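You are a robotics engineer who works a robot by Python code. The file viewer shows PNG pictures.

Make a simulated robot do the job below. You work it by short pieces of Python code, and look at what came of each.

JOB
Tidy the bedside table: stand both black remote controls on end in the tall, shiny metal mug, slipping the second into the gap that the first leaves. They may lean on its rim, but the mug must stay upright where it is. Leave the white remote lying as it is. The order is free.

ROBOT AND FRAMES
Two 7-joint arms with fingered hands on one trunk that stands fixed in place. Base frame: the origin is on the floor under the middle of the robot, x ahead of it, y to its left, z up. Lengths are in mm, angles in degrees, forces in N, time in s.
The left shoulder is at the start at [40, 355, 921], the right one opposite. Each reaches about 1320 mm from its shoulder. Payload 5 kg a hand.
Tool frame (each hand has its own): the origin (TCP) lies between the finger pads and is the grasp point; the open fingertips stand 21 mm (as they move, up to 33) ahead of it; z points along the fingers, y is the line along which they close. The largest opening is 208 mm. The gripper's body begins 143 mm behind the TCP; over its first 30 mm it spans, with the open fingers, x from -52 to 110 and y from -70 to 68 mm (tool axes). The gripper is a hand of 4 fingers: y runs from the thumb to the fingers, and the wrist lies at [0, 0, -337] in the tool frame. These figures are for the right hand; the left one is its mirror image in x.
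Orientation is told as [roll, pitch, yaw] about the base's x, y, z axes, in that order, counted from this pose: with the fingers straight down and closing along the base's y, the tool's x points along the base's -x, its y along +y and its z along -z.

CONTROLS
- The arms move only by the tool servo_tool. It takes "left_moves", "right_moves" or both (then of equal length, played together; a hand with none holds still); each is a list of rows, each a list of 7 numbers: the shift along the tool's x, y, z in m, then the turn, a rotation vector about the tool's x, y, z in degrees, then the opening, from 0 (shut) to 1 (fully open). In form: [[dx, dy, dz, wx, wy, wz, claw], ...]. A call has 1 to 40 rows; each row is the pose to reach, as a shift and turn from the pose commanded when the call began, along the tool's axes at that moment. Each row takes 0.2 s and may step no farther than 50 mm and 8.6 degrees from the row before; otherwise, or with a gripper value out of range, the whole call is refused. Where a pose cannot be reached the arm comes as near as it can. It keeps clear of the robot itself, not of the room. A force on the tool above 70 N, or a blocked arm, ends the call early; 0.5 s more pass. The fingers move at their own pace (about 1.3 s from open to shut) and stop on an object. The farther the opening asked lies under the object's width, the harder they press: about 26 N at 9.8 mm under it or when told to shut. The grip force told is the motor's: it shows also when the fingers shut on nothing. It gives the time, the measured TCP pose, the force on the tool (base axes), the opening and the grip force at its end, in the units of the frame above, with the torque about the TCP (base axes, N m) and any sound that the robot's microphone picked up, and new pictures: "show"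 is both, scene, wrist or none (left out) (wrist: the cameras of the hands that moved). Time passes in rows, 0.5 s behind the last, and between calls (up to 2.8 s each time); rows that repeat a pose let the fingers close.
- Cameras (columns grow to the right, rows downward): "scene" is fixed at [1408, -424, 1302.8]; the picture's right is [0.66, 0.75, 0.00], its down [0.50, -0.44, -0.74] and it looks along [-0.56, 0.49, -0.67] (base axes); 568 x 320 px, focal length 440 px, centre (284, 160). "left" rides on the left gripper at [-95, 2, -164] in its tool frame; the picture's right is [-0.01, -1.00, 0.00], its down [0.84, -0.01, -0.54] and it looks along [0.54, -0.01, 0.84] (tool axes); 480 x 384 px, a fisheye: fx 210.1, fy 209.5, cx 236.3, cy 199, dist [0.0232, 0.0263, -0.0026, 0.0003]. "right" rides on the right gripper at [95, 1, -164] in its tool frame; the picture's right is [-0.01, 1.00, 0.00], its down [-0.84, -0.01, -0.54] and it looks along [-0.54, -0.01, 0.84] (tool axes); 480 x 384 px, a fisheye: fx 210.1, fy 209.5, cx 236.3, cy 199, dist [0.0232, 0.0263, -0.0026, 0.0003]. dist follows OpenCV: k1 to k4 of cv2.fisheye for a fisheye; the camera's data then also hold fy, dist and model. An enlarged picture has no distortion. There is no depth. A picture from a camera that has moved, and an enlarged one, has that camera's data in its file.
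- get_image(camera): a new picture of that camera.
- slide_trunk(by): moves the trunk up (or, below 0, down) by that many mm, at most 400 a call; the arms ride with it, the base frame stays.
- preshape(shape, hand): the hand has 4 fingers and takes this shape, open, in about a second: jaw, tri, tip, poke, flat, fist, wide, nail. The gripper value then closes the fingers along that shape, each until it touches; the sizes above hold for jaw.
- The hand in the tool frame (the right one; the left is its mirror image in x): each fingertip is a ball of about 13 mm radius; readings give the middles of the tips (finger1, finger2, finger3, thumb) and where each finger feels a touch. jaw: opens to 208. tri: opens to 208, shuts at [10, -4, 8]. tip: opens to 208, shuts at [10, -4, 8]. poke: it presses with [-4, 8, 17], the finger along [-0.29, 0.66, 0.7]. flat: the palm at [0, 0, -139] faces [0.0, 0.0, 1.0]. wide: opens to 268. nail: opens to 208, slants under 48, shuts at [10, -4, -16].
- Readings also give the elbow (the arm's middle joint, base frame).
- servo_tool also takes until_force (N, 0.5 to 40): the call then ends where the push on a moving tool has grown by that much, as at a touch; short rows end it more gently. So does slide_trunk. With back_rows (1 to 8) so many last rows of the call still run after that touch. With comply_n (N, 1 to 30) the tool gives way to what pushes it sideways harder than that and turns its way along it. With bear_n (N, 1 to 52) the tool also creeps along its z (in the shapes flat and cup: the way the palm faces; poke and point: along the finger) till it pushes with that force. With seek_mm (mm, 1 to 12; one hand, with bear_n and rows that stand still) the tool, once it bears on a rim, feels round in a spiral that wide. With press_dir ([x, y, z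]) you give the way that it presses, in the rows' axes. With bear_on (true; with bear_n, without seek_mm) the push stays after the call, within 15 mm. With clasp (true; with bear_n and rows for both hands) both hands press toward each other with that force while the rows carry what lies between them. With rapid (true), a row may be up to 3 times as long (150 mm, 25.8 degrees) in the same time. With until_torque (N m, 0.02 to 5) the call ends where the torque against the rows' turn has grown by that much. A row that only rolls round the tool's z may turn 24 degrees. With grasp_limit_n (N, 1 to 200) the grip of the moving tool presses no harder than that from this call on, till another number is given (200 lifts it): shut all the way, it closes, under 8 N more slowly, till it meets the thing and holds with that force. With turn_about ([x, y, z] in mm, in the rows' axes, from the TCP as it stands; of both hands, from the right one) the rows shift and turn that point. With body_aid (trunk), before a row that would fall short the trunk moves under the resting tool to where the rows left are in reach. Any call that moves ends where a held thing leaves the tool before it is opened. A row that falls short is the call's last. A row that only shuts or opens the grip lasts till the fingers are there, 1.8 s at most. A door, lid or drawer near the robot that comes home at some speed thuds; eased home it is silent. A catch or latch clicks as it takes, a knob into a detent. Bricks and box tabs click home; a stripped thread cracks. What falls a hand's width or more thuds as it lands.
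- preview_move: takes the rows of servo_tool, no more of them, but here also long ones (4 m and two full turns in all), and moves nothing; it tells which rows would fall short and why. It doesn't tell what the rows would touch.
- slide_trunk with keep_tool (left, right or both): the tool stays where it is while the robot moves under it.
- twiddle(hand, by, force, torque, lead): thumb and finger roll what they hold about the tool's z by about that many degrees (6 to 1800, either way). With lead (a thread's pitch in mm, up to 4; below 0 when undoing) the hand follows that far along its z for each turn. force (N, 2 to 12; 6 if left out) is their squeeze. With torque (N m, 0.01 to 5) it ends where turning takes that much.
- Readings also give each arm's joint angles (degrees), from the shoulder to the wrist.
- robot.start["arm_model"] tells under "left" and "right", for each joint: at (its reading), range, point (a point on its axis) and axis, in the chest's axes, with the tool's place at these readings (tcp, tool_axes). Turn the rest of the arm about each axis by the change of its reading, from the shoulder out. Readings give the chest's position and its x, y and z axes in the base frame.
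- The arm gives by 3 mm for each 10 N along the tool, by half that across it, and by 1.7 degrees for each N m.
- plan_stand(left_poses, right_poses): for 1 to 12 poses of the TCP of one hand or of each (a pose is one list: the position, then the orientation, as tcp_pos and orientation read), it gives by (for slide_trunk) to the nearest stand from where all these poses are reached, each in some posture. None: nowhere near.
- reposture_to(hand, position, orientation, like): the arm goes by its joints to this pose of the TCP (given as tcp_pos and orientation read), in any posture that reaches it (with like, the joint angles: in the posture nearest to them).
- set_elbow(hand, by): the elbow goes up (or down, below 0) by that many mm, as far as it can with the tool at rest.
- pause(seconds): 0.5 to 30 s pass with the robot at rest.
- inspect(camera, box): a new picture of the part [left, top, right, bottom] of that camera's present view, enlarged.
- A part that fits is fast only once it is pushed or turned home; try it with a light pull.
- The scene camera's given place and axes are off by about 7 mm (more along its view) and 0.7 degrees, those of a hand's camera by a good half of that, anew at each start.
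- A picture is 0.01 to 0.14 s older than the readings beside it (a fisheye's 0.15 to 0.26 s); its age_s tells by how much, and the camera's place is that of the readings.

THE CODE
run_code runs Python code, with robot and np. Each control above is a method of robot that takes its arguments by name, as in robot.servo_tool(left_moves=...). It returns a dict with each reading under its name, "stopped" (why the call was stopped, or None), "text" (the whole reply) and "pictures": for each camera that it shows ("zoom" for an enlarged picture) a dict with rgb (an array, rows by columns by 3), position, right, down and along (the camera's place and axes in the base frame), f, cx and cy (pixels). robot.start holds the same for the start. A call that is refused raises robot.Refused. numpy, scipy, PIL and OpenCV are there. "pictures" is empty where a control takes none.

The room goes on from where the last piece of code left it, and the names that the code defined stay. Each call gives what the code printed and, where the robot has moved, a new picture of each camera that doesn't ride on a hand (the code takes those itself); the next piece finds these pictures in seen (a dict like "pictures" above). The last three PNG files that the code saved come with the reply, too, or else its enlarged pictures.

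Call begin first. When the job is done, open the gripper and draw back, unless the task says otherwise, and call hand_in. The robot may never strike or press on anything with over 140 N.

Request:
begin()

```text
The code runs in /workdir/runs/start0.
clock: 0.0
left_tcp_pos: [292.0, 634.9, 819.7]
left_orientation: [0.1, 0.0, 0.0]
left_ft_force: [-0.4, 0.3, 0.8]
left_ft_torque: [0.03, 0.0, 0.01]
left_finger_gap: 207.9
left_gripper_force: 0.0
left_shape: jaw
left_fingertips: [[-28.2, 116.0, 8.7], [29.1, 116.9, 7.7], [28.9, -116.3, 8.1], [-28.8, -116.9, 8.1]]
left_joint angles: [54.0, 126.4, -29.7, 135.1, -56.1, 90.5, -68.8]
left_elbow: [-155.7, 774.6, 1134.5]
right_tcp_pos: [805.0, -231.2, 820.2]
right_orientation: [0.1, 0.0, 1.5]
right_ft_force: [-0.3, 0.2, 0.2]
right_ft_torque: [-0.02, 0.01, 0.0]
right_finger_gap: 207.9
right_gripper_force: 0.0
right_shape: jaw
right_fingertips: [[28.8, 115.9, 9.4], [-28.5, 116.0, 9.1], [-28.8, -116.0, 8.9], [29.6, -117.7, 8.2]]
right_joint angles: [97.4, 25.6, -66.0, 77.7, 87.1, -115.2, -39.6]
right_elbow: [515.9, -543.8, 956.9]
trunk travel left (down, up): [-300.0, 321.0]
chest position: [19.3, -0.3, 921.5]
chest axes: [[0.9968, 0.0, -0.0796], [0.0, 1.0, 0.0], [0.0796, 0.0, 0.9968]]
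at 0 s; pictures: scene
```

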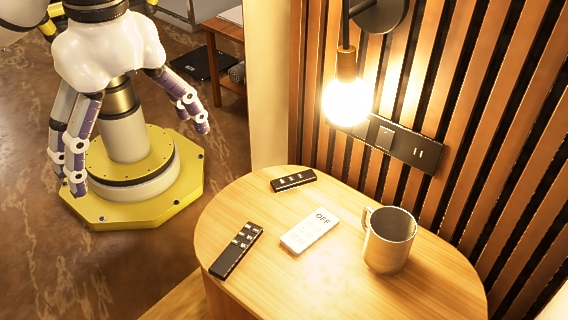

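```python
import json
from PIL import Image
print({k:(v if k not in('pictures',) else None) for k,v in robot.start.items()})
p=robot.start['pictures']['scene']
print({k:v for k,v in p.items() if k!='rgb'})
r=robot.get_image(camera='right'); print(r['text'])
pr=r['pictures']['right']; print({k:v for k,v in pr.items() if k!='rgb'})
Image.fromarray(pr['rgb']).resize((960,768)).save('r.png')
r=robot.get_image(camera='left')
Image.fromarray(r['pictures']['left']['rgb']).save('l.png')
r=robot.inspect(camera='scene',box=[180,140,460,300])
Image.fromarray(r['pictures']['zoom']['rgb']).save('z.png')
print({k:v for k,v in r['pictures']['zoom'].items() if k!='rgb'}, r['pictures']['zoom']['rgb'].shape)
```

```text
{'stopped': None, 'text': 'clock: 0.0\nleft_tcp_pos: [292.0, 634.9, 819.7]\nleft_orientation: [0.1, 0.0, 0.0]\nleft_ft_force: [-0.4, 0.3, 0.8]\nleft_ft_torque: [0.03, 0.0, 0.01]\nleft_finger_gap: 207.9\nleft_gripper_force: 0.0\nleft_shape: jaw\nleft_fingertips: [[-28.2, 116.0, 8.7], [29.1, 116.9, 7.7], [28.9, -116.3, 8.1], [-28.8, -116.9, 8.1]]\nleft_joint angles: [54.0, 126.4, -29.7, 135.1, -56.1, 90.5, -68.8]\nleft_elbow: [-155.7, 774.6, 1134.5]\nright_tcp_pos: [805.0, -231.2, 820.2]\nright_orientation: [0.1, 0.0, 1.5]\nright_ft_force: [-0.3, 0.2, 0.2]\nright_ft_torque: [-0.02, 0.01, 0.0]\nright_finger_gap: 207.9\nright_gripper_force: 0.0\nright_shape: jaw\nright_fingertips: [[28.8, 115.9, 9.4], [-28.5, 116.0, 9.1], [-28.8, -116.0, 8.9], [29.6, -117.7, 8.2]]\nright_joint angles: [97.4, 25.6, -66.0, 77.7, 87.1, -115.2, -39.6]\nright_elbow: [515.9, -543.8, 956.9]\ntrunk travel left (down, up): [-300.0, 321.0]\nchest position: [19.3, -0.3, 921.5]\nchest axes: [[0.9968, 0.0, -0.0796], [0.0, 1.0, 0.0], [0.0796, 0.0, 0.9968]]', 'clock': 0.0, 'left_tcp_pos': [292.0, 634.9, 819.7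], 'left_orientation': [0.1, 0.0, 0.0], 'left_ft_force': [-0.4, 0.3, 0.8], 'left_ft_torque': [0.03, 0.0, 0.01], 'left_finger_gap': 207.9, 'left_gripper_force': 0.0, 'left_shape': 'jaw', 'left_fingertips': [[-28.2, 116.0, 8.7], [29.1, 116.9, 7.7], [28.9, -116.3, 8.1], [-28.8, -116.9, 8.1]], 'left_joint angles': [54.0, 126.4, -29.7, 135.1, -56.1, 90.5, -68.8], 'left_elbow': [-155.7, 774.6, 1134.5], 'right_tcp_pos': [805.0, -231.2, 820.2], 'right_orientation': [0.1, 0.0, 1.5], 'right_ft_force': [-0.3, 0.2, 0.2], 'right_ft_torque': [-0.02, 0.01, 0.0], 'right_finger_gap': 207.9, 'right_gripper_force': 0.0, 'right_shape': 'jaw', 'right_fingertips': [[28.8, 115.9, 9.4], [-28.5, 116.0, 9.1], [-28.8, -116.0, 8.9], [29.6, -117.7, 8.2]], 'right_joint angles': [97.4, 25.6, -66.0, 77.7, 87.1, -115.2, -39.6], 'right_elbow': [515.9, -543.8, 956.9], 'trunk travel left (down, up)': [-300.0, 321.0], 'chest position': [19.3, -0.3, 921.5], 'chest axes': [[0.9968, 0.0, -0.0796], [0.0, 1.0, 0.0], [0.0796, 0.0, 0.9968]], 'pictures': None, 'arm_model': {'left': {'at': [54.01, 126.43, -29.7, 135.09, -56.15, 90.51, -68.75], 'range': [[-66.0, 170.0], [-23.0, 147.0], [-147.0, 147.0], [2.0, 144.0], [-164.0, 164.0], [-115.0, 115.0], [-172.0, 172.0]], 'point': [[20.0, 268.6, 0.0], [20.0, 355.3, 0.0], [-53.4, 478.3, 53.4], [-193.9, 776.3, 195.3], [-44.8, 750.6, 229.4], [252.2, 634.7, 256.1], [256.6, 634.7, 201.3]], 'axis': [[0.0, -1.0, 0.0], [0.5877, 0.0, 0.8091], [0.4805, -0.8046, -0.349], [0.2743, 0.5158, -0.8116], [-0.9284, 0.3622, -0.0836], [0.3611, 0.9321, 0.0281], [-0.0798, 0.0008, 0.9968]], 'slides': [False, False, False, False, False, False, False], 'tcp': [279.1, 634.5, -80.0], 'tool_axes': [[-0.9968, -0.0002, -0.0798], [-0.0001, 1.0, -0.0008], [0.0798, -0.0008, -0.9968]]}, 'right': {'at': [97.42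, 25.57, -66.04, 77.7, 87.06, -115.16, -39.63], 'range': [[-66.0, 170.0], [-23.0, 147.0], [-147.0, 147.0], [2.0, 144.0], [-164.0, 164.0], [-115.0, 115.0], [-172.0, 172.0]], 'point': [[20.0, -268.6, 0.0], [20.0, -355.3, 0.0], [156.8, -421.3, 17.8], [488.4, -544.7, 76.2], [596.7, -459.5, 147.3], [763.6, -231.3, 297.0], [767.9, -231.3, 242.2]], 'axis': [[0.0, -1.0, 0.0], [0.1291, 0.0, -0.9916], [0.8945, -0.4317, 0.1165], [-0.2918, -0.3663, 0.8835], [0.5215, 0.7134, 0.4681], [0.7858, -0.6154, 0.0624], [0.0793, 0.0001, -0.9969]], 'slides': [False, False, False, False, False, False, False], 'tcp': [790.3, -231.3, -39.1], 'tool_axes': [[-0.9964, -0.0287, -0.0792], [-0.0286, 0.9996, -0.0022], [0.0793, 0.0001, -0.9969]]}}}
{'position': array([1408. , -424. , 1302.8]), 'right': array([0.6605, 0.7508, 0.    ]), 'down': array([ 0.5037, -0.4431, -0.7415]), 'along': array([-0.5568,  0.4898, -0.6709]), 'f': 439.6, 'cx': 284.0, 'cy': 160.0, 'age_s': 0.029}
taken
{'position': array([ 709.6, -232.2,  985.6]), 'right': array([-0.0147,  0.9999, -0.0013]), 'down': array([0.8429, 0.0131, 0.5378]), 'along': array([ 0.5378,  0.0068, -0.843 ]), 'f': 210.1, 'cx': 236.3, 'cy': 199.0, 'fy': 209.5, 'dist': array([ 0.0232,  0.0263, -0.0026,  0.0003]), 'model': 'fisheye', 'age_s': 0.196}
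{'position': array([1408. , -424. , 1302.8]), 'right': array([0.6605, 0.7508, 0.    ]), 'down': array([ 0.5037, -0.4431, -0.7415]), 'along': array([-0.5568,  0.4898, -0.6709]), 'f': 879.2, 'cx': 212.0, 'cy': 40.0, 'age_s': 0.029} (320, 568, 3)
at 0 s; pictures: r.png, l.png, z.png
```

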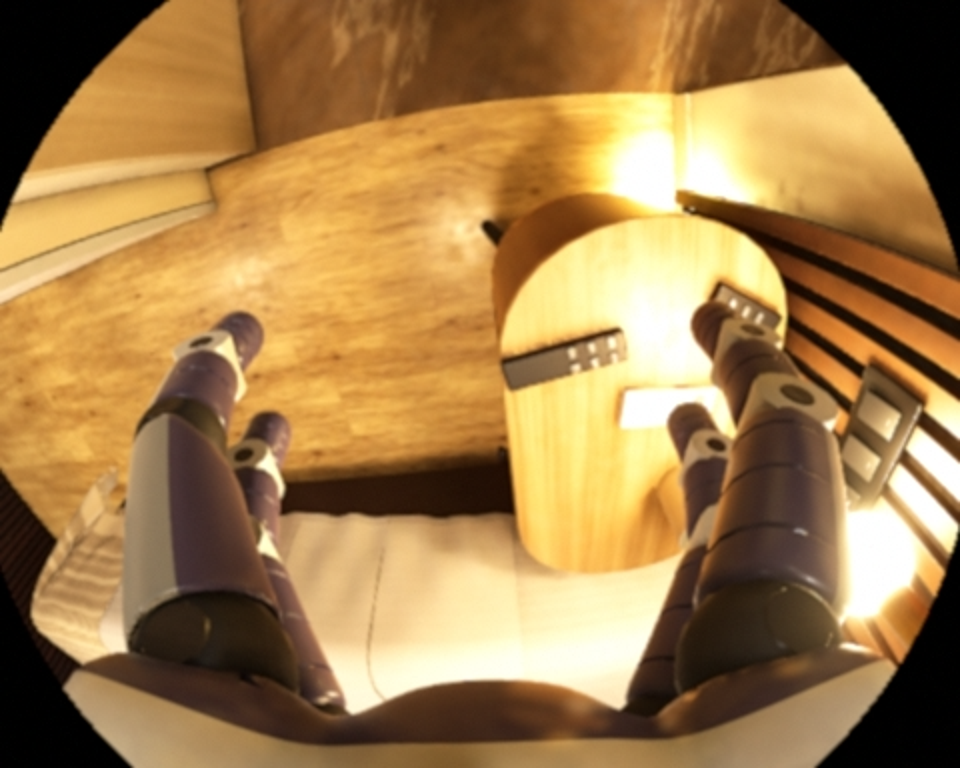

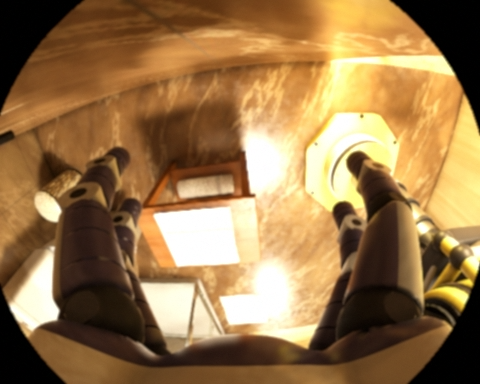

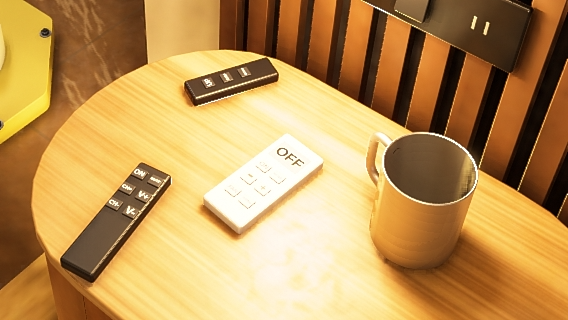

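```python
import cv2
from scipy.spatial.transform import Rotation as Rot
def save(p,name,s=1):
    im=Image.fromarray(p['rgb'])
    if s!=1: im=im.resize((int(im.width*s),int(im.height*s)),Image.BICUBIC)
    im.save(name)
def ray(p,u,v):
    if p.get('model')=='fisheye':
        K=np.array([[p['f'],0,p['cx']],[0,p['fy'],p['cy']],[0,0,1.]])
        x,y=cv2.fisheye.undistortPoints(np.array([[[u,v]]],float),K,np.array(p['dist'],float))[0,0]
    else:
        x=(u-p['cx'])/p['f'];y=(v-p['cy'])/p['f']
    d=x*np.array(p['right'])+y*np.array(p['down'])+np.array(p['along'])
    return np.array(p['position'],float),d/np.linalg.norm(d)
def onz(p,u,v,z):
    o,d=ray(p,u,v); return o+d*(z-o[2])/d[2]
def tri(*obs):
    A=np.zeros((3,3));b=np.zeros(3);R=[]
    for p,u,v in obs:
        o,d=ray(p,u,v);M=np.eye(3)-np.outer(d,d);A+=M;b+=M@o;R.append((o,M))
    X=np.linalg.solve(A,b)
    return X,[np.linalg.norm(M@(X-o)) for o,M in R]
def proj(p,X):
    d=np.array(X,float)-p['position'];c=np.array([d@p['right'],d@p['down'],d@p['along']])
    if p.get('model')=='fisheye':
        r=np.hypot(c[0],c[1]);th=np.arctan2(r,c[2]);k=p['dist']
        td=th*(1+k[0]*th**2+k[1]*th**4+k[2]*th**6+k[3]*th**8)
        return np.array([p['cx']+p['f']*td*c[0]/r,p['cy']+p['fy']*td*c[1]/r])
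    return np.array([p['cx']+p['f']*c[0]/c[2],p['cy']+p['f']*c[1]/c[2]])
def zoom(cam,box,name=None,s=2):
    z=robot.inspect(camera=cam,box=box)['pictures']['zoom']
    if name: save(z,name,s)
    return z
np.set_printoptions(precision=1,suppress=True)
zA=zoom('scene',[190,210,310,285],'zA.png')
zB=zoom('scene',[250,155,345,205],'zB.png')
zM=zoom('scene',[330,195,460,280],'zM.png')
```

```text
at 0 s; pictures: zA.png, zB.png, zM.png
```

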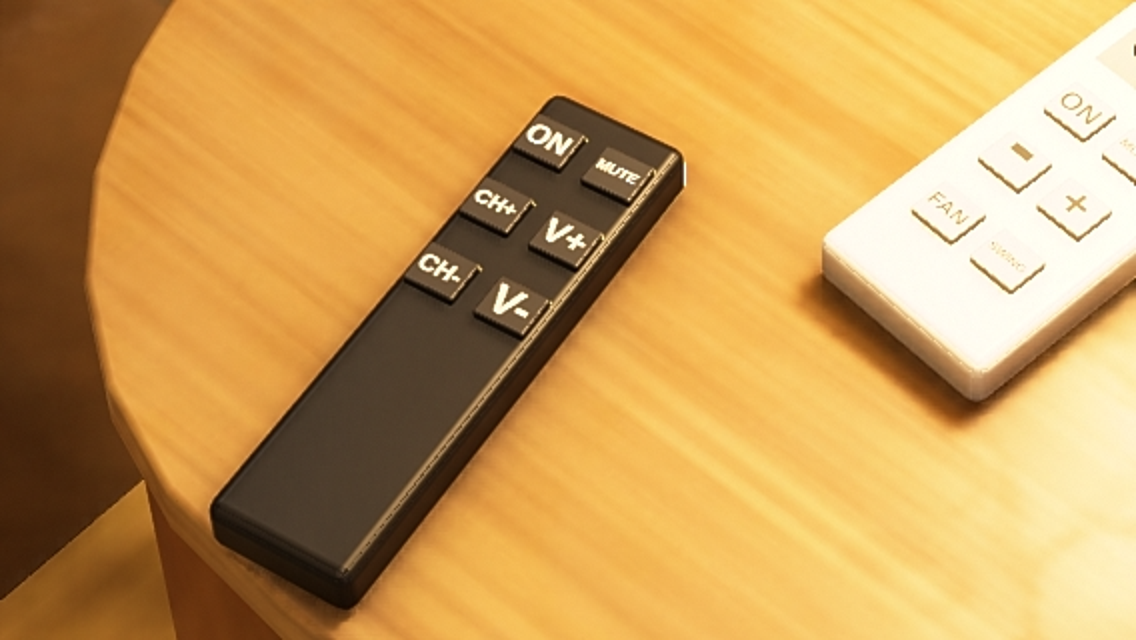

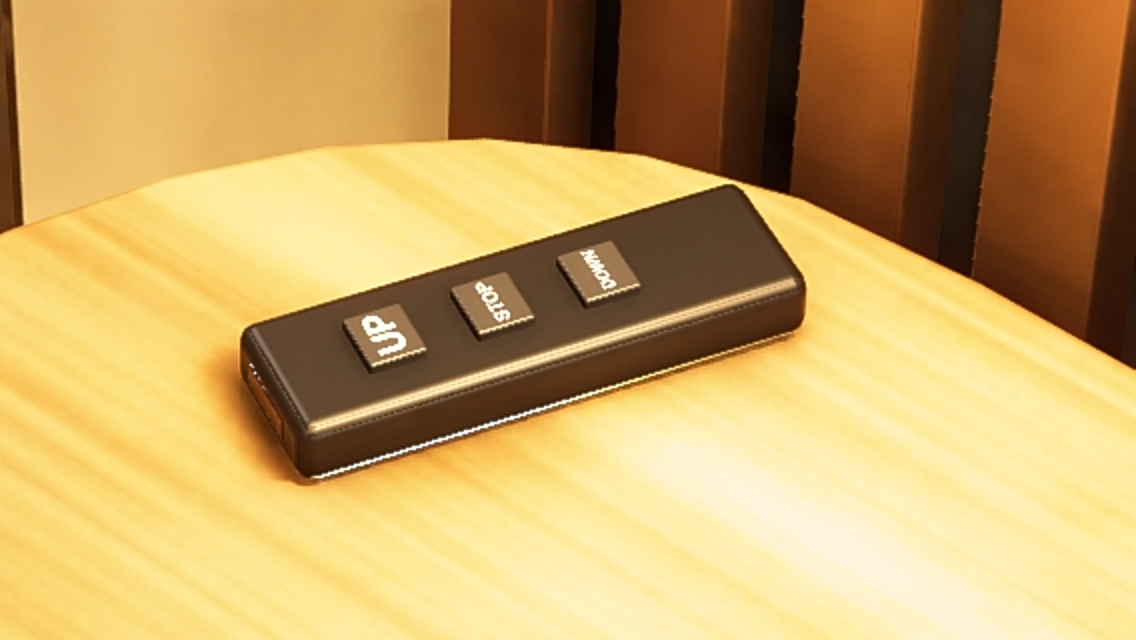

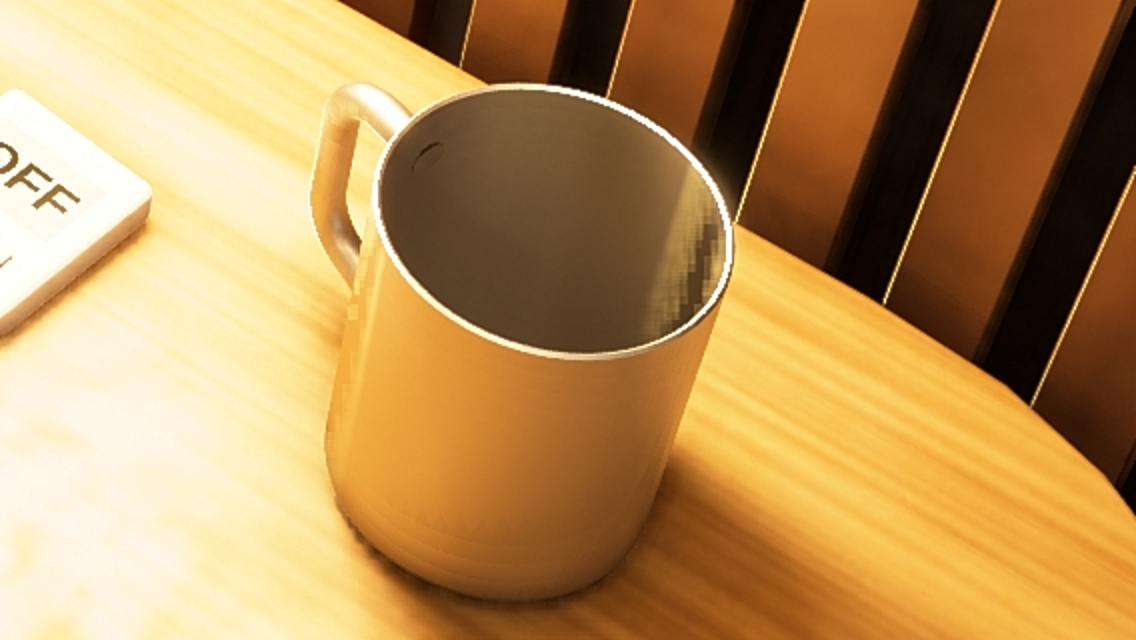

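```python
zR=zoom('right',[235,110,415,255],'zR.png')
print({k:v for k,v in zR.items() if k!='rgb'},zR['rgb'].shape)
zS=zoom('scene',[230,0,568,190],'zS.png')
```

```text
{'position': array([ 709.6, -232.2,  985.6]), 'right': array([-0.,  1., -0.]), 'down': array([0.8, 0. , 0.5]), 'along': array([ 0.5,  0. , -0.8]), 'f': 408.8, 'cx': 2.4, 'cy': 287.2, 'age_s': 0.196} (480, 480, 3)
at 0 s; pictures: zR.png, zS.png
```

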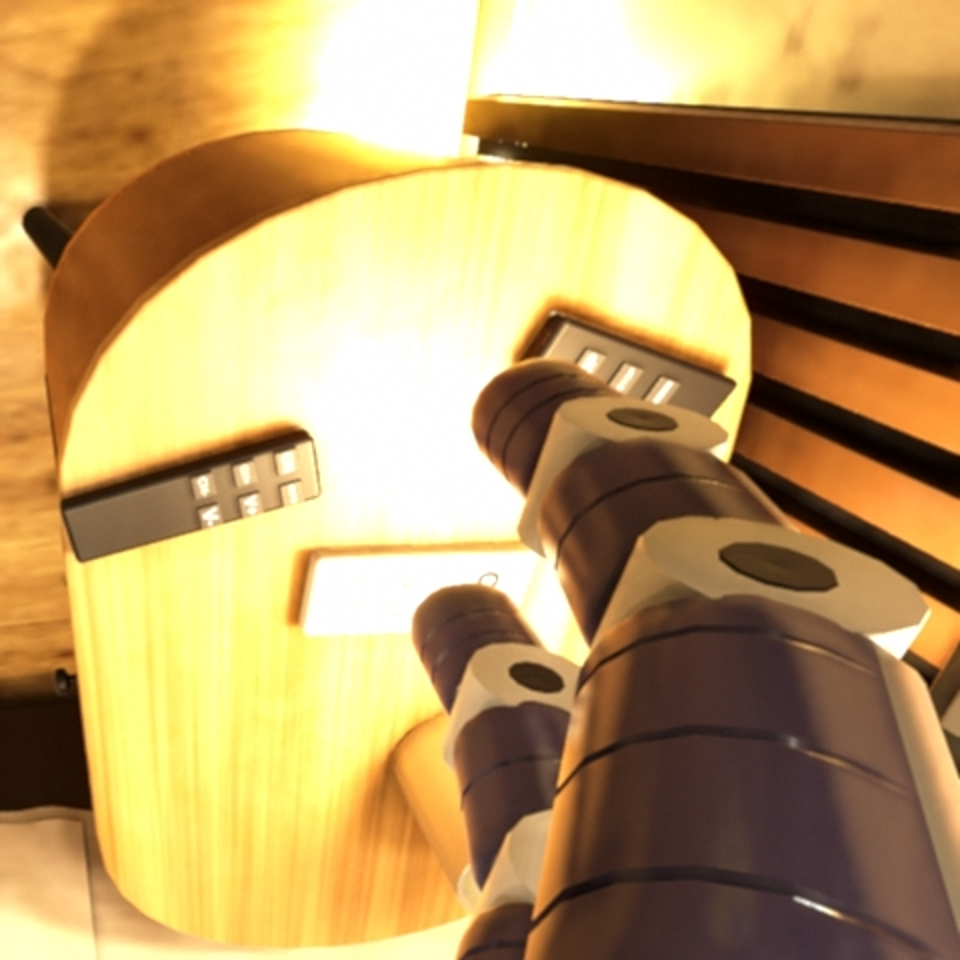

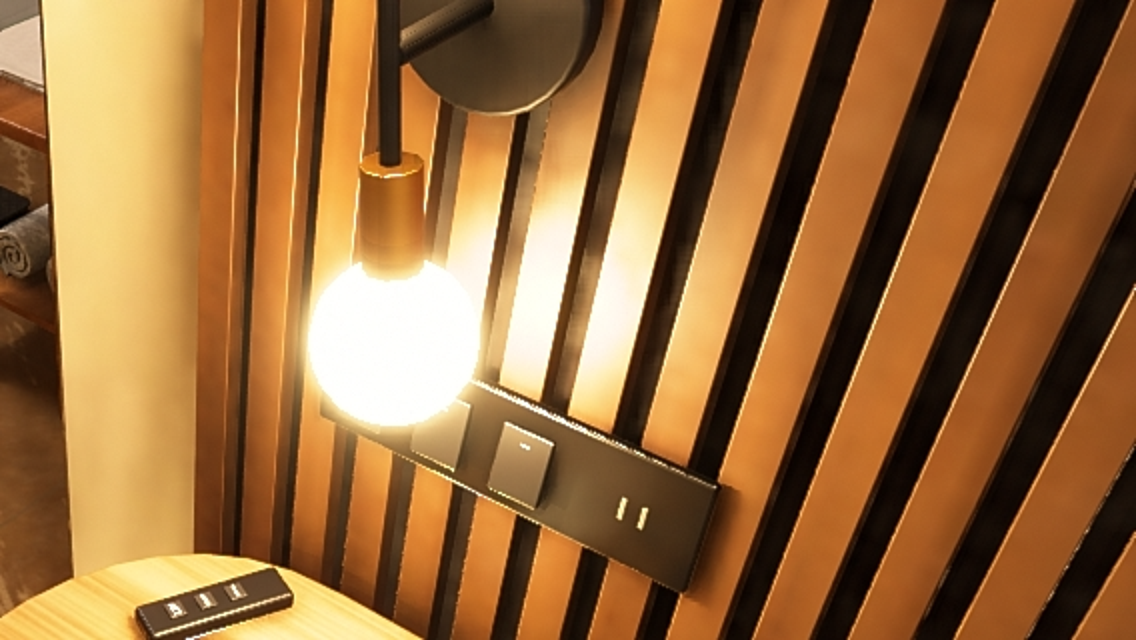

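```python
def o2(p,u,v,s=2): return (p,u/s,v/s)
for n,a,b in [('ON',(549,137),(287,462)),('CH-',(440,267),(204,486)),('V-',(511,301),(210,517)),
  ('c1',(556,98),(309,432)),('c2',(681,155),(318,495)),('c3',(345,575),(80,560)),('c4',(214,510),(64,505))]:
    print(n,*tri(o2(zA,*a),o2(zR,*b)))
for n,a,b in [('UP',(385,335),(590,361)),('STOP',(494,301),(627,377)),('DOWN',(600,269),(664,390)),('c',(735,185),(735,383)),('c',(243,330),(557,313))]:
    print(n,*tri(o2(zB,*a),o2(zR,*b)))
print('W',*tri(o2(zA,975,372),o2(zR,305,634)))
print('W',*tri(o2(zA,824,242),o2(zR,315,553)))
print('bulb',*tri(o2(zS,394,342),o2(pr,868,560)))
```

```text
ON [900.4 -76.5 562.9] [np.float64(5.249449667848256), np.float64(5.24944966784824)]
CH- [ 915.7 -121.3  563.4] [np.float64(5.603191928809204), np.float64(5.603191928809272)]
V- [ 935.5 -114.9  563.8] [np.float64(5.434922428204602), np.float64(5.434922428204637)]
c1 [885.9 -64.1 554.6] [np.float64(4.656762916956158), np.float64(4.6567629169561435)]
c2 [923.3 -52.4 557.7] [np.float64(5.357450784032715), np.float64(5.357450784032844)]
c3 [ 969.2 -188.3  558.8] [np.float64(5.43721076433461), np.float64(5.437210764334731)]
c4 [ 933.2 -199.9  555.7] [np.float64(5.576745376933924), np.float64(5.57674537693394)]
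UP [842.   72.4 559.1] [np.float64(5.662815950679452), np.float64(5.662815950679491)]
STOP [850.   94.6 560.3] [np.float64(5.671655598604394), np.float64(5.671655598604349)]
DOWN [856.9 117.3 560. ] [np.float64(5.839888340338203), np.float64(5.839888340338117)]
c [854.  157.9 555.8] [np.float64(5.339483625725249), np.float64(5.339483625725297)]
c [819.2  52.4 553.5] [np.float64(3.1315274228534706), np.float64(3.131527422853456)]
W [1021.9  -40.9  559.5] [np.float64(6.640421955992562), np.float64(6.640421955992595)]
W [965.6 -42.3 553.2] [np.float64(4.180859805889571), np.float64(4.180859805889623)]
bulb [969.6 122.2 837.1] [np.float64(8.443589281588691), np.float64(8.443589281588721)]
at 0 s; pictures: none, as the robot has not moved
```

```python
from scipy.optimize import least_squares
rim=[(377,200),(390,145),(430,108),(480,90),(520,86),(580,93),(640,118),(690,160),(720,203),(731,245),(722,290),(690,328),(640,351),(590,357),(530,350),(470,325),(420,285),(390,243)]
def circ(P):
    P=np.array(P)[:,:2];A=np.c_[2*P,np.ones(len(P))];s=np.linalg.lstsq(A,(P**2).sum(1),rcond=None)[0]
    r=np.sqrt(s[2]+s[0]**2+s[1]**2);return s[:2],r,np.std(np.linalg.norm(P-s[:2],axis=1))
for z in (630,640,650,660,670): print(z,circ([onz(zM,u/2,v/2,z) for u,v in rim]))
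base=[(335,497),(360,535),(400,567),(460,594),(520,601),(570,593),(610,570),(640,530)]
for z in (545,550): print(z,circ([onz(zM,u/2,v/2,z) for u,v in base]))
p0=robot.start['pictures']['scene']
for u,v in [(194,240),(200,215),(230,183),(270,167),(300,165),(340,180),(420,226),(470,262),(487,300),(205,270),(260,318)]: print(u,v,onz(p0,u,v,545))
def ony(p,u,v,y):
    o,d=ray(p,u,v); return o+d*(y-o[1])/d[1]
for n,u,v in [('bulbL',308,342),('bulbR',480,342),('bulbB',394,427),('sock',392,160),('rod',388,0)]: print(n,ony(zS,u/2,v/2,122))
for n,u,v in [('plate',720,488),('plate',686,592),('plate',322,415),('disc',500,113),('edge',195,550),('edge',205,0)]: print(n,ony(zS,u/2,v/2,195))
```

```text
630 (array([1131.4,  104.8]), np.float64(45.28121034771211), np.float64(0.476478196186542))
640 (array([1135.5,   96.9]), np.float64(44.60818403458385), np.float64(0.46939617781276005))
650 (array([1139.6,   89. ]), np.float64(43.93515772144276), np.float64(0.46231415943900367))
660 (array([1143.7,   81.2]), np.float64(43.262131408301215), np.float64(0.45523214106522086))
670 (array([1147.8,   73.3]), np.float64(42.58910509517581), np.float64(0.4481501226914465))
545 (array([1138.8,   88.1]), np.float64(44.117555615228355), np.float64(0.15672983566064747))
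550 (array([1140.6,   84.8]), np.float64(43.82646591074079), np.float64(0.15569572484209093))
194 240 [ 843.4 -183.8  545. ]
200 215 [ 792.8 -135.3  545. ]
230 183 [755.  -24.2 545. ]
270 167 [775.5  85.3 545. ]
300 165 [820.1 147.2 545. ]
340 180 [924.3 183.9 545. ]
420 226 [1139.8  211.1  545. ]
470 262 [1263.7  209.5  545. ]
487 300 [1331.7  157.   545. ]
205 270 [ 921.8 -208.1  545. ]
260 318 [1075.1 -189.9  545. ]
bulbL [902.9 122.  792.6]
bulbR [1025.9  122.   856.3]
bulbB [975.8 122.  770.5]
sock [953.3 122.  932.8]
rod [ 940.2  122.  1013.2]
plate [1143.2  195.   789.2]
plate [1142.8  195.   710.8]
plate [853.5 195.  672.2]
disc [963.7 195.  939.2]
edge [721.8 195.  452.8]
edge [726.9 195.  928.5]
at 0 s; pictures: none, as the robot has not moved
```

```python
def brief(r,h='right'):
    print('t',r.get('clock'),'stop',r.get('stopped'),'pos',r[h+'_tcp_pos'],'ori',r[h+'_orientation'],'F',r[h+'_ft_force'],'T',r[h+'_ft_torque'],'gap',r[h+'_finger_gap'],'gf',r[h+'_gripper_force'])
    print('  tips',r[h+'_fingertips'],'q',r[h+'_joint angles'],'elb',r[h+'_elbow'])
    ex={k:v for k,v in r.items() if ('touch' in k or 'sound' in k or 'micro' in k)}
    if ex: print('  ',ex)
r=robot.preshape(shape='tip',hand='right'); print(r['text'])
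r=robot.servo_tool(right_moves=[[0,0,0,0,0,0,0.19]]*2,show='both'); brief(r)
save(r['pictures']['right'],'r.png',2)
zz=zoom('scene',[0,0,280,220],'z.png')
```

```text
clock: 0.9
left_tcp_pos: [292.0, 634.9, 819.6]
left_orientation: [0.1, 0.0, 0.0]
left_ft_force: [0.4, -0.2, 0.4]
left_ft_torque: [0.0, 0.0, 0.0]
left_finger_gap: 207.9
left_gripper_force: 0.0
left_shape: jaw
left_fingertips: [[-28.2, 116.0, 8.7], [29.1, 116.9, 7.7], [28.9, -116.3, 8.1], [-28.8, -116.9, 8.1]]
left_joint angles: [54.0, 126.4, -29.7, 135.1, -56.1, 90.5, -68.8]
left_elbow: [-155.7, 774.6, 1134.5]
right_tcp_pos: [805.0, -231.2, 820.2]
right_orientation: [0.1, 0.0, 1.5]
right_ft_force: [0.7, -0.2, 0.2]
right_ft_torque: [0.03, -0.01, 0.0]
right_finger_gap: 207.9
right_gripper_force: 0.1
right_shape: tip
right_fingertips: [[28.8, 115.9, 9.4], [-28.5, 116.0, 9.1], [-28.8, -116.0, 8.9], [29.6, -117.7, 8.2]]
right_joint angles: [97.4, 25.6, -66.0, 77.7, 87.1, -115.2, -39.6]
right_elbow: [515.9, -543.8, 956.9]
trunk travel left (down, up): [-300.0, 321.0]
chest position: [19.4, -0.3, 921.5]
chest axes: [[0.9968, 0.0, -0.0797], [0.0, 1.0, 0.0], [0.0797, 0.0, 0.9968]]
t 4.0 stop None pos [805.0, -231.2, 820.1] ori [0.1, 0.0, 1.5] F [0.1, 0.3, -0.4] T [-0.02, 0.02, -0.02] gap 39.1 gf 0.0
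  tips [[28.6, 31.1, 8.3], [-29.5, 32.0, 8.5], [-29.1, -31.9, 7.8], [28.7, -33.2, 8.6]] q [97.4, 25.6, -66.0, 77.7, 87.1, -115.2, -39.6] elb [515.9, -543.8, 956.9]
at 4 s; pictures: scene, r.png, z.png
```

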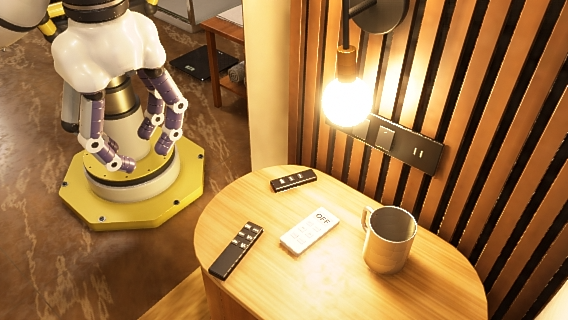

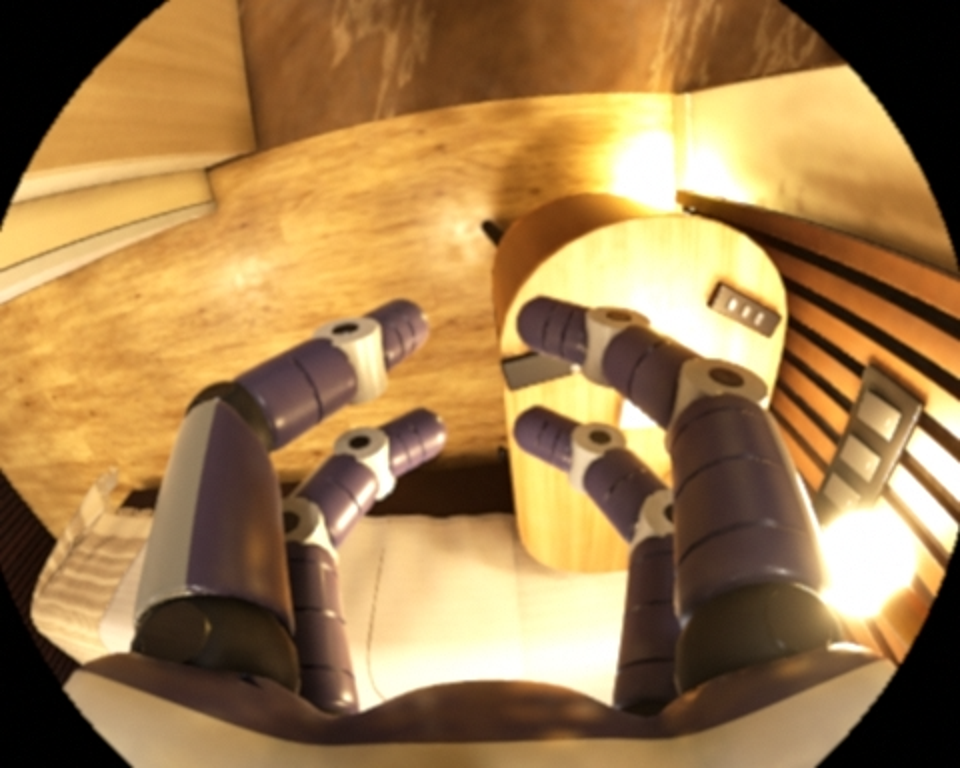

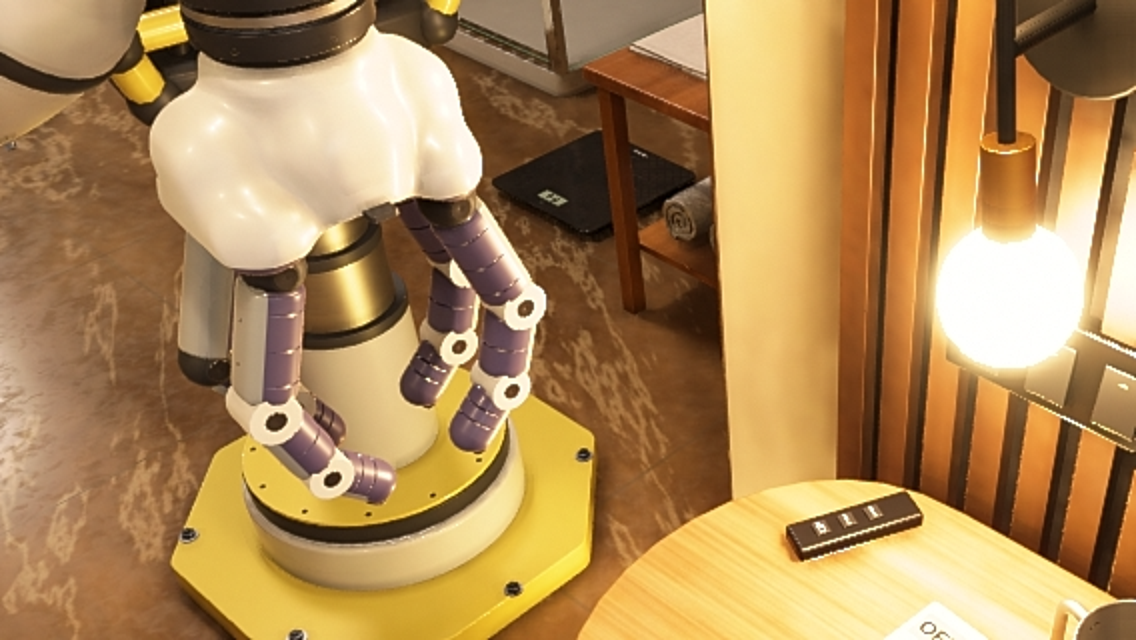

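```python
r=robot.servo_tool(right_moves=[[0,0,0,0,0,0,0.0]]*2); brief(r)
ims=[]
for sh in ('tri','nail'):
    r=robot.preshape(shape=sh,hand='right'); print(sh); brief(r)
    for g in (0.3,0.23,0.18,0.0):
        r=robot.servo_tool(right_moves=[[0,0,0,0,0,0,g]]*2,show='wrist' if g==0.18 else 'none'); print(g,r['right_finger_gap'],r['right_fingertips'])
        if g==0.18:
            save(r['pictures']['right'],sh+'.png',2)
            if sh=='nail': zz=zoom('scene',[0,0,280,220],'z.png')
```

```text
t 6.3 stop None pos [805.0, -231.2, 820.2] ori [0.1, 0.0, 1.5] F [-0.1, -0.5, 0.7] T [0.04, 0.03, -0.01] gap 0.0 gf 25.8
  tips [[28.6, 8.3, 8.0], [-29.1, 8.6, 8.0], [-28.6, -9.5, 8.3], [29.1, -10.4, 8.8]] q [97.4, 25.6, -66.0, 77.7, 87.1, -115.2, -39.6] elb [515.9, -543.8, 956.9]
tri
t 7.2 stop None pos [805.0, -231.3, 820.2] ori [0.1, 0.0, 1.6] F [0.1, 0.5, 0.0] T [0.01, -0.02, -0.01] gap 192.3 gf 0.1
  tips [[28.6, 112.0, 10.6], [-29.0, 105.7, 12.5], [-28.7, -106.1, 12.4], [29.1, -111.1, 11.0]] q [97.4, 25.6, -66.0, 77.7, 87.1, -115.2, -39.6] elb [515.9, -543.8, 956.9]
0.3 63.5 [[28.6, 43.6, 8.0], [-28.9, 43.3, 8.7], [-28.9, -44.1, 8.1], [28.6, -43.8, 7.5]]
0.23 48.5 [[28.9, 37.0, 8.1], [-29.0, 36.9, 8.5], [-28.8, -36.4, 8.2], [27.9, -36.9, 8.0]]
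0.18 38.4 [[28.7, 30.5, 7.8], [-29.1, 31.2, 7.5], [-29.0, -30.8, 8.7], [28.8, -32.3, 8.3]]
0.0 0.1 [[29.6, 8.7, 7.9], [-29.3, 8.6, 8.2], [-29.3, -10.1, 7.5], [29.0, -9.3, 8.2]]
nail
t 15.8 stop None pos [805.0, -231.2, 820.3] ori [0.1, 0.0, 1.6] F [0.4, 0.5, 0.3] T [0.04, 0.0, 0.03] gap 192.6 gf 0.1
  tips [[28.8, 111.7, 11.2], [-29.2, 110.0, 10.5], [-29.7, -111.6, 10.4], [29.3, -112.6, 11.2]] q [97.4, 25.6, -66.0, 77.7, 87.1, -115.2, -39.6] elb [515.9, -543.8, 956.9]
0.3 64.9 [[28.8, 38.8, -2.8], [-28.9, 37.6, -2.3], [-28.5, -37.8, -2.4], [29.4, -42.5, 2.1]]
0.23 47.4 [[28.8, 37.4, -16.0], [-29.1, 36.9, -15.8], [-29.2, -36.7, -15.9], [29.3, -37.2, -14.5]]
0.18 36.7 [[29.3, 29.8, -16.4], [-29.3, 30.1, -16.0], [-29.3, -29.3, -16.0], [29.0, -30.8, -16.5]]
0.0 0.1 [[29.2, 8.9, -16.1], [-28.3, 10.4, -16.4], [-29.3, -9.7, -15.9], [29.8, -10.8, -16.5]]
at 24 s; pictures: scene, tri.png, nail.png, z.png
```

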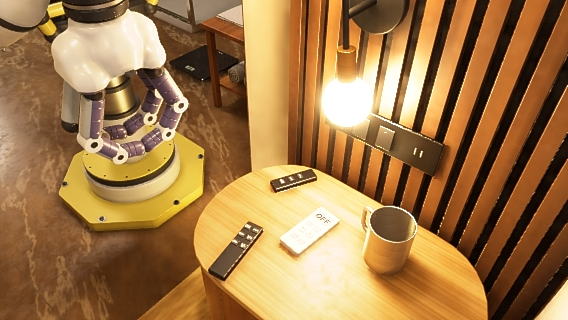

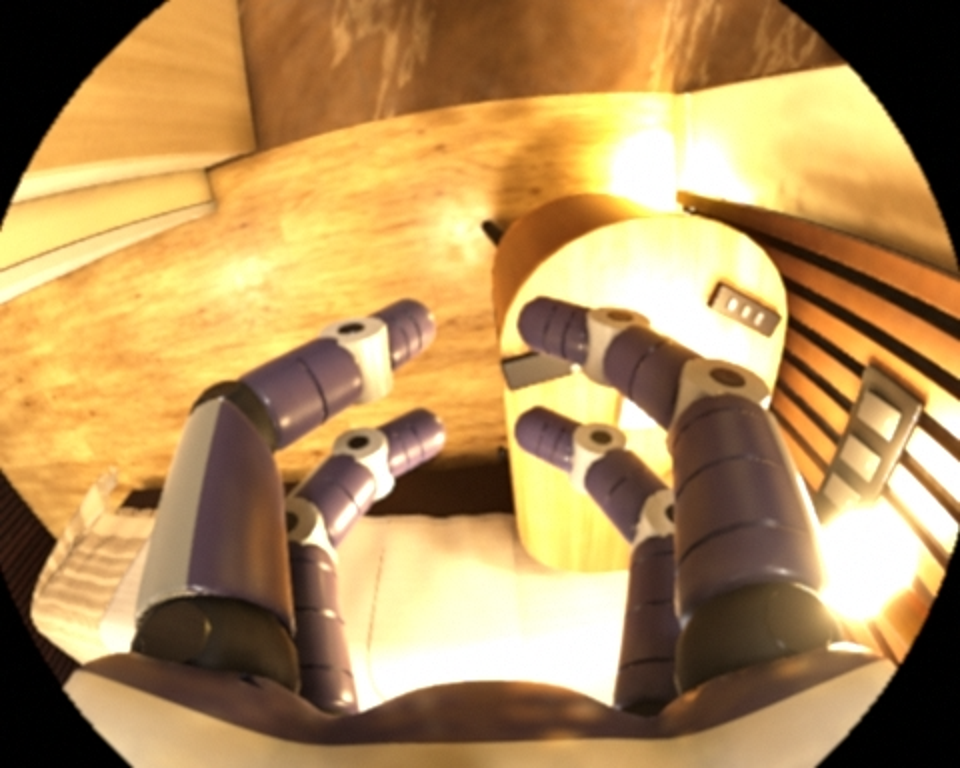

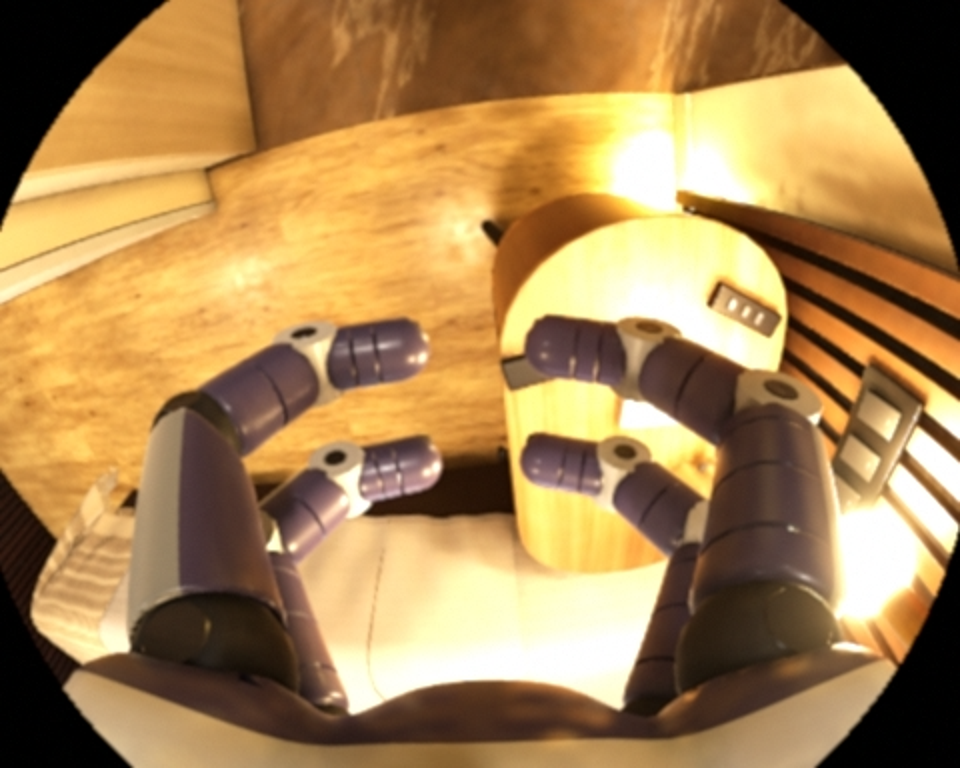

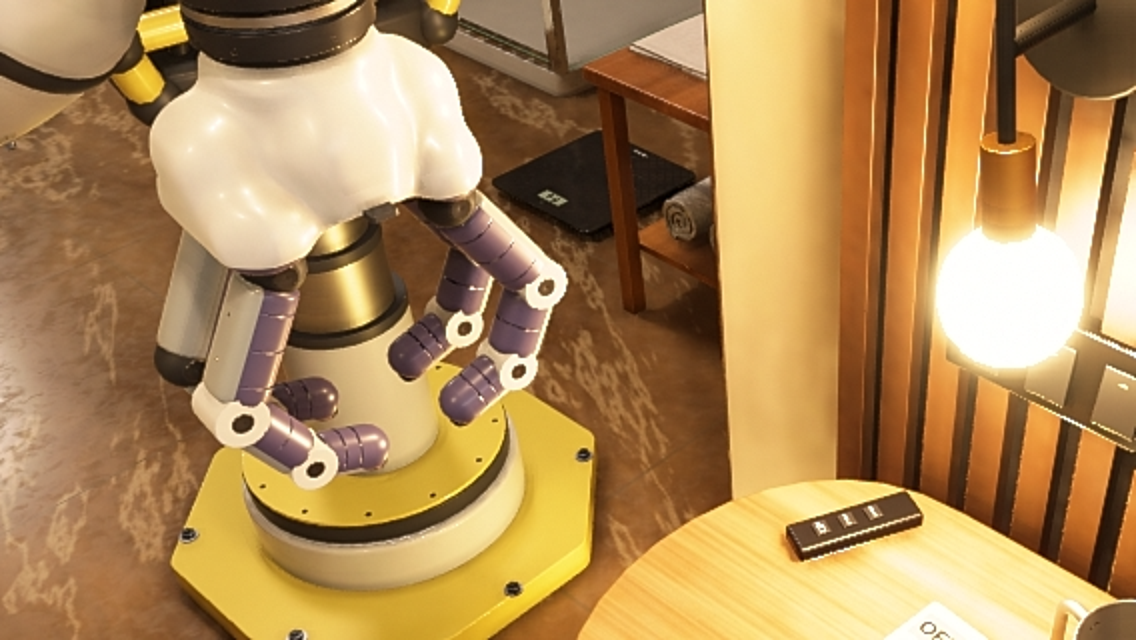

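```python
r=robot.preshape(shape='jaw',hand='right'); last=r
R0=np.diag([-1.,1,-1])
def ori2R(o): return Rot.from_euler('xyz',o,degrees=True).as_matrix()@R0
def R2ori(R): return Rot.from_matrix(R@R0).as_euler('xyz',degrees=True)
def Rpick(psi,tilt=0):  # tilt>0: fingers swing toward +x tool side
    return ori2R([0,0,psi])@Rot.from_euler('y',tilt,degrees=True).as_matrix()
def Rins(head,beta): # heading of the fingers, beta below horizontal, camera up
    return Rpick(head-180,90-beta)
print(Rins(60,20))
def pose(r=None):
    r=r or last
    return np.array(r['right_tcp_pos'],float),ori2R(r['right_orientation'])
def mkrows(way,g,step=25,ang=5,start=None):
    p0,Ra=start or pose(); rows=[];pp,Rp=p0,Ra
    for p,R in way:
        p=np.array(p,float);rv=Rot.from_matrix(Rp.T@R).as_rotvec()
        n=max(1,int(np.ceil(max(np.linalg.norm(p-pp)/step,np.degrees(np.linalg.norm(rv))/ang))))
        for i in range(1,n+1):
            s=i/n;pi=pp+(p-pp)*s;Ri=Rp@Rot.from_rotvec(rv*s).as_matrix()
            rows.append([*map(float,Ra.T@(pi-p0)/1000),*map(float,Rot.from_matrix(Ra.T@Ri).as_rotvec(degrees=True)),float(g)])
        pp,Rp=p,R
    return rows
def go(p,R=None,g=None,step=25,ang=5,show='none',quiet=False,**kw):
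    global last,G
    if R is None: R=pose()[1]
    if g is None: g=G
    G=g
    rows=mkrows([(p,R)],g,step,ang)
    assert len(rows)<=40,len(rows)
    last=robot.servo_tool(right_moves=rows,show=show,**kw)
    if not quiet: brief(last)
    return last
G=1.0
def P(p,R): return [*map(float,p),*map(float,R2ori(R))]
for name,ps in [('B',[P([830,35,566],Rpick(70))]),('Ahead',[P([898,-42,566],Rpick(-71))]),('Atail',[P([957,-210,566],Rpick(109))])]+[(f'ins{h},{b}',[P([1139,88,695],Rins(h,b)),P([1139,88,810],Rins(h,b))]) for h in (30,45,60,75) for b in (0,30,50)]:
    print(name,robot.plan_stand(right_poses=ps)['text'])
```

```text
[[ 0.2  0.9  0.5]
 [ 0.3 -0.5  0.8]
 [ 0.9  0.  -0.3]]
code8:36: UserWarning: Gimbal lock detected. Setting third angle to zero since it is not possible to uniquely determine all angles.
  for name,ps in [('B',[P([830,35,566],Rpick(70))]),('Ahead',[P([898,-42,566],Rpick(-71))]),('Atail',[P([957,-210,566],Rpick(109))])]+[(f'ins{h},{b}',[P([1139,88,695],Rins(h,b)),P([1139,88,810],Rins(h,b))]) for h in (30,45,60,75) for b in (0,30,50)]:
B by: -200.0
Ahead by: -200.0
Atail by: -300.0
ins30,0 by: -300.0
ins30,30 by: -200.0
ins30,50 by: None
ins45,0 by: -300.0
ins45,30 by: -300.0
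ins45,50 by: None
ins60,0 by: -300.0
ins60,30 by: None
ins60,50 by: None
ins75,0 by: None
ins75,30 by: None
ins75,50 by: None
at 25 s; pictures: scene
```

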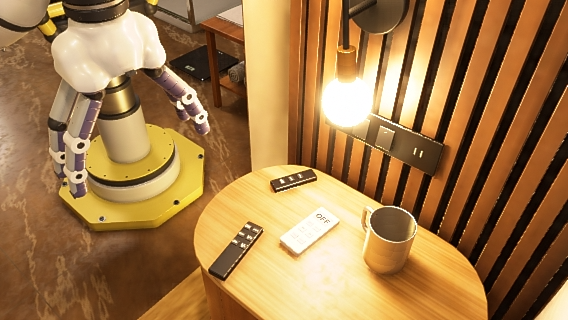

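```python
import warnings; warnings.filterwarnings('ignore')
pl=robot.get_image(camera='left')['pictures']['left']; save(pl,'l.png',2)
print(pl['position'])
for u,v in [(143,207),(255,197),(257,262),(165,265),(245,160),(350,160),(60,195),(240,60),(400,60),(100,120)]:
    print((u,v),onz(pl,u,v,0),onz(pl,u,v,450))
print(onz(p0,202,23,450),onz(p0,217,105,0), onz(p0,252,170,0))
r=robot.slide_trunk(by=-80); last=r; print(r['text'])
```

```text
[387.  635.9 982.8]
(143, 207) [-304.8 1189.3    0. ] [ 11.9 935.9 450. ]
(255, 197) [-225.1  521.6    0. ] [ 55.2 574.  450. ]
(257, 262) [-772.5  469.2    0. ] [-241.6  545.5  450. ]
(165, 265) [-840.1 1155.     0. ] [-278.3  917.3  450. ]
(245, 160) [ -6.7 584.6   0. ] [173.6 608.1 450. ]
(350, 160) [21.7  8.4  0. ] [189.  295.7 450. ]
(60, 195) [-223.1 1846.2    0. ] [  56.3 1292.   450. ]
(240, 60) [472.3 619.3   0. ] [433.3 626.9 450. ]
(400, 60) [ 599.2 -182.7    0. ] [502.  192.1 450. ]
(100, 120) [ 237.7 1338.     0. ] [ 306.  1016.5  450. ]
[-214.9  521.9  450. ] [-215.6  546.8    0. ] [283.9 381.2   0. ]
clock: 26.3
left_tcp_pos: [292.3, 635.0, 740.2]
left_orientation: [-0.2, -0.2, 0.1]
left_ft_force: [0.2, -0.3, -0.7]
left_ft_torque: [-0.01, 0.0, -0.05]
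left_finger_gap: 208.0
left_gripper_force: 0.1
left_shape: jaw
left_fingertips: [[-28.2, 116.0, 8.7], [29.1, 116.9, 7.7], [28.9, -116.3, 8.1], [-28.8, -116.9, 8.1]]
left_joint angles: [66.8, 123.2, -33.1, 136.2, -57.0, 96.4, -66.4]
left_elbow: [-148.9, 793.3, 1004.0]
right_tcp_pos: [805.0, -231.2, 740.8]
right_orientation: [0.2, 0.0, 1.5]
right_ft_force: [-0.1, 1.0, -0.6]
right_ft_torque: [-0.06, 0.01, 0.01]
right_finger_gap: 207.0
right_gripper_force: 0.1
right_shape: jaw
right_fingertips: [[29.3, 117.1, 9.0], [-29.3, 115.8, 8.4], [-27.9, -116.6, 7.8], [28.4, -117.0, 8.3]]
right_joint angles: [101.8, 26.9, -66.2, 81.0, 88.8, -115.2, -37.2]
right_elbow: [526.7, -555.4, 876.2]
trunk travel left (down, up): [-220.0, 401.0]
chest position: [39.6, -1.3, 841.0]
chest axes: [[0.9883, 0.0001, -0.1524], [-0.0002, 1.0, -0.0001], [0.1524, 0.0001, 0.9883]]
at 26 s; pictures: scene, l.png
```

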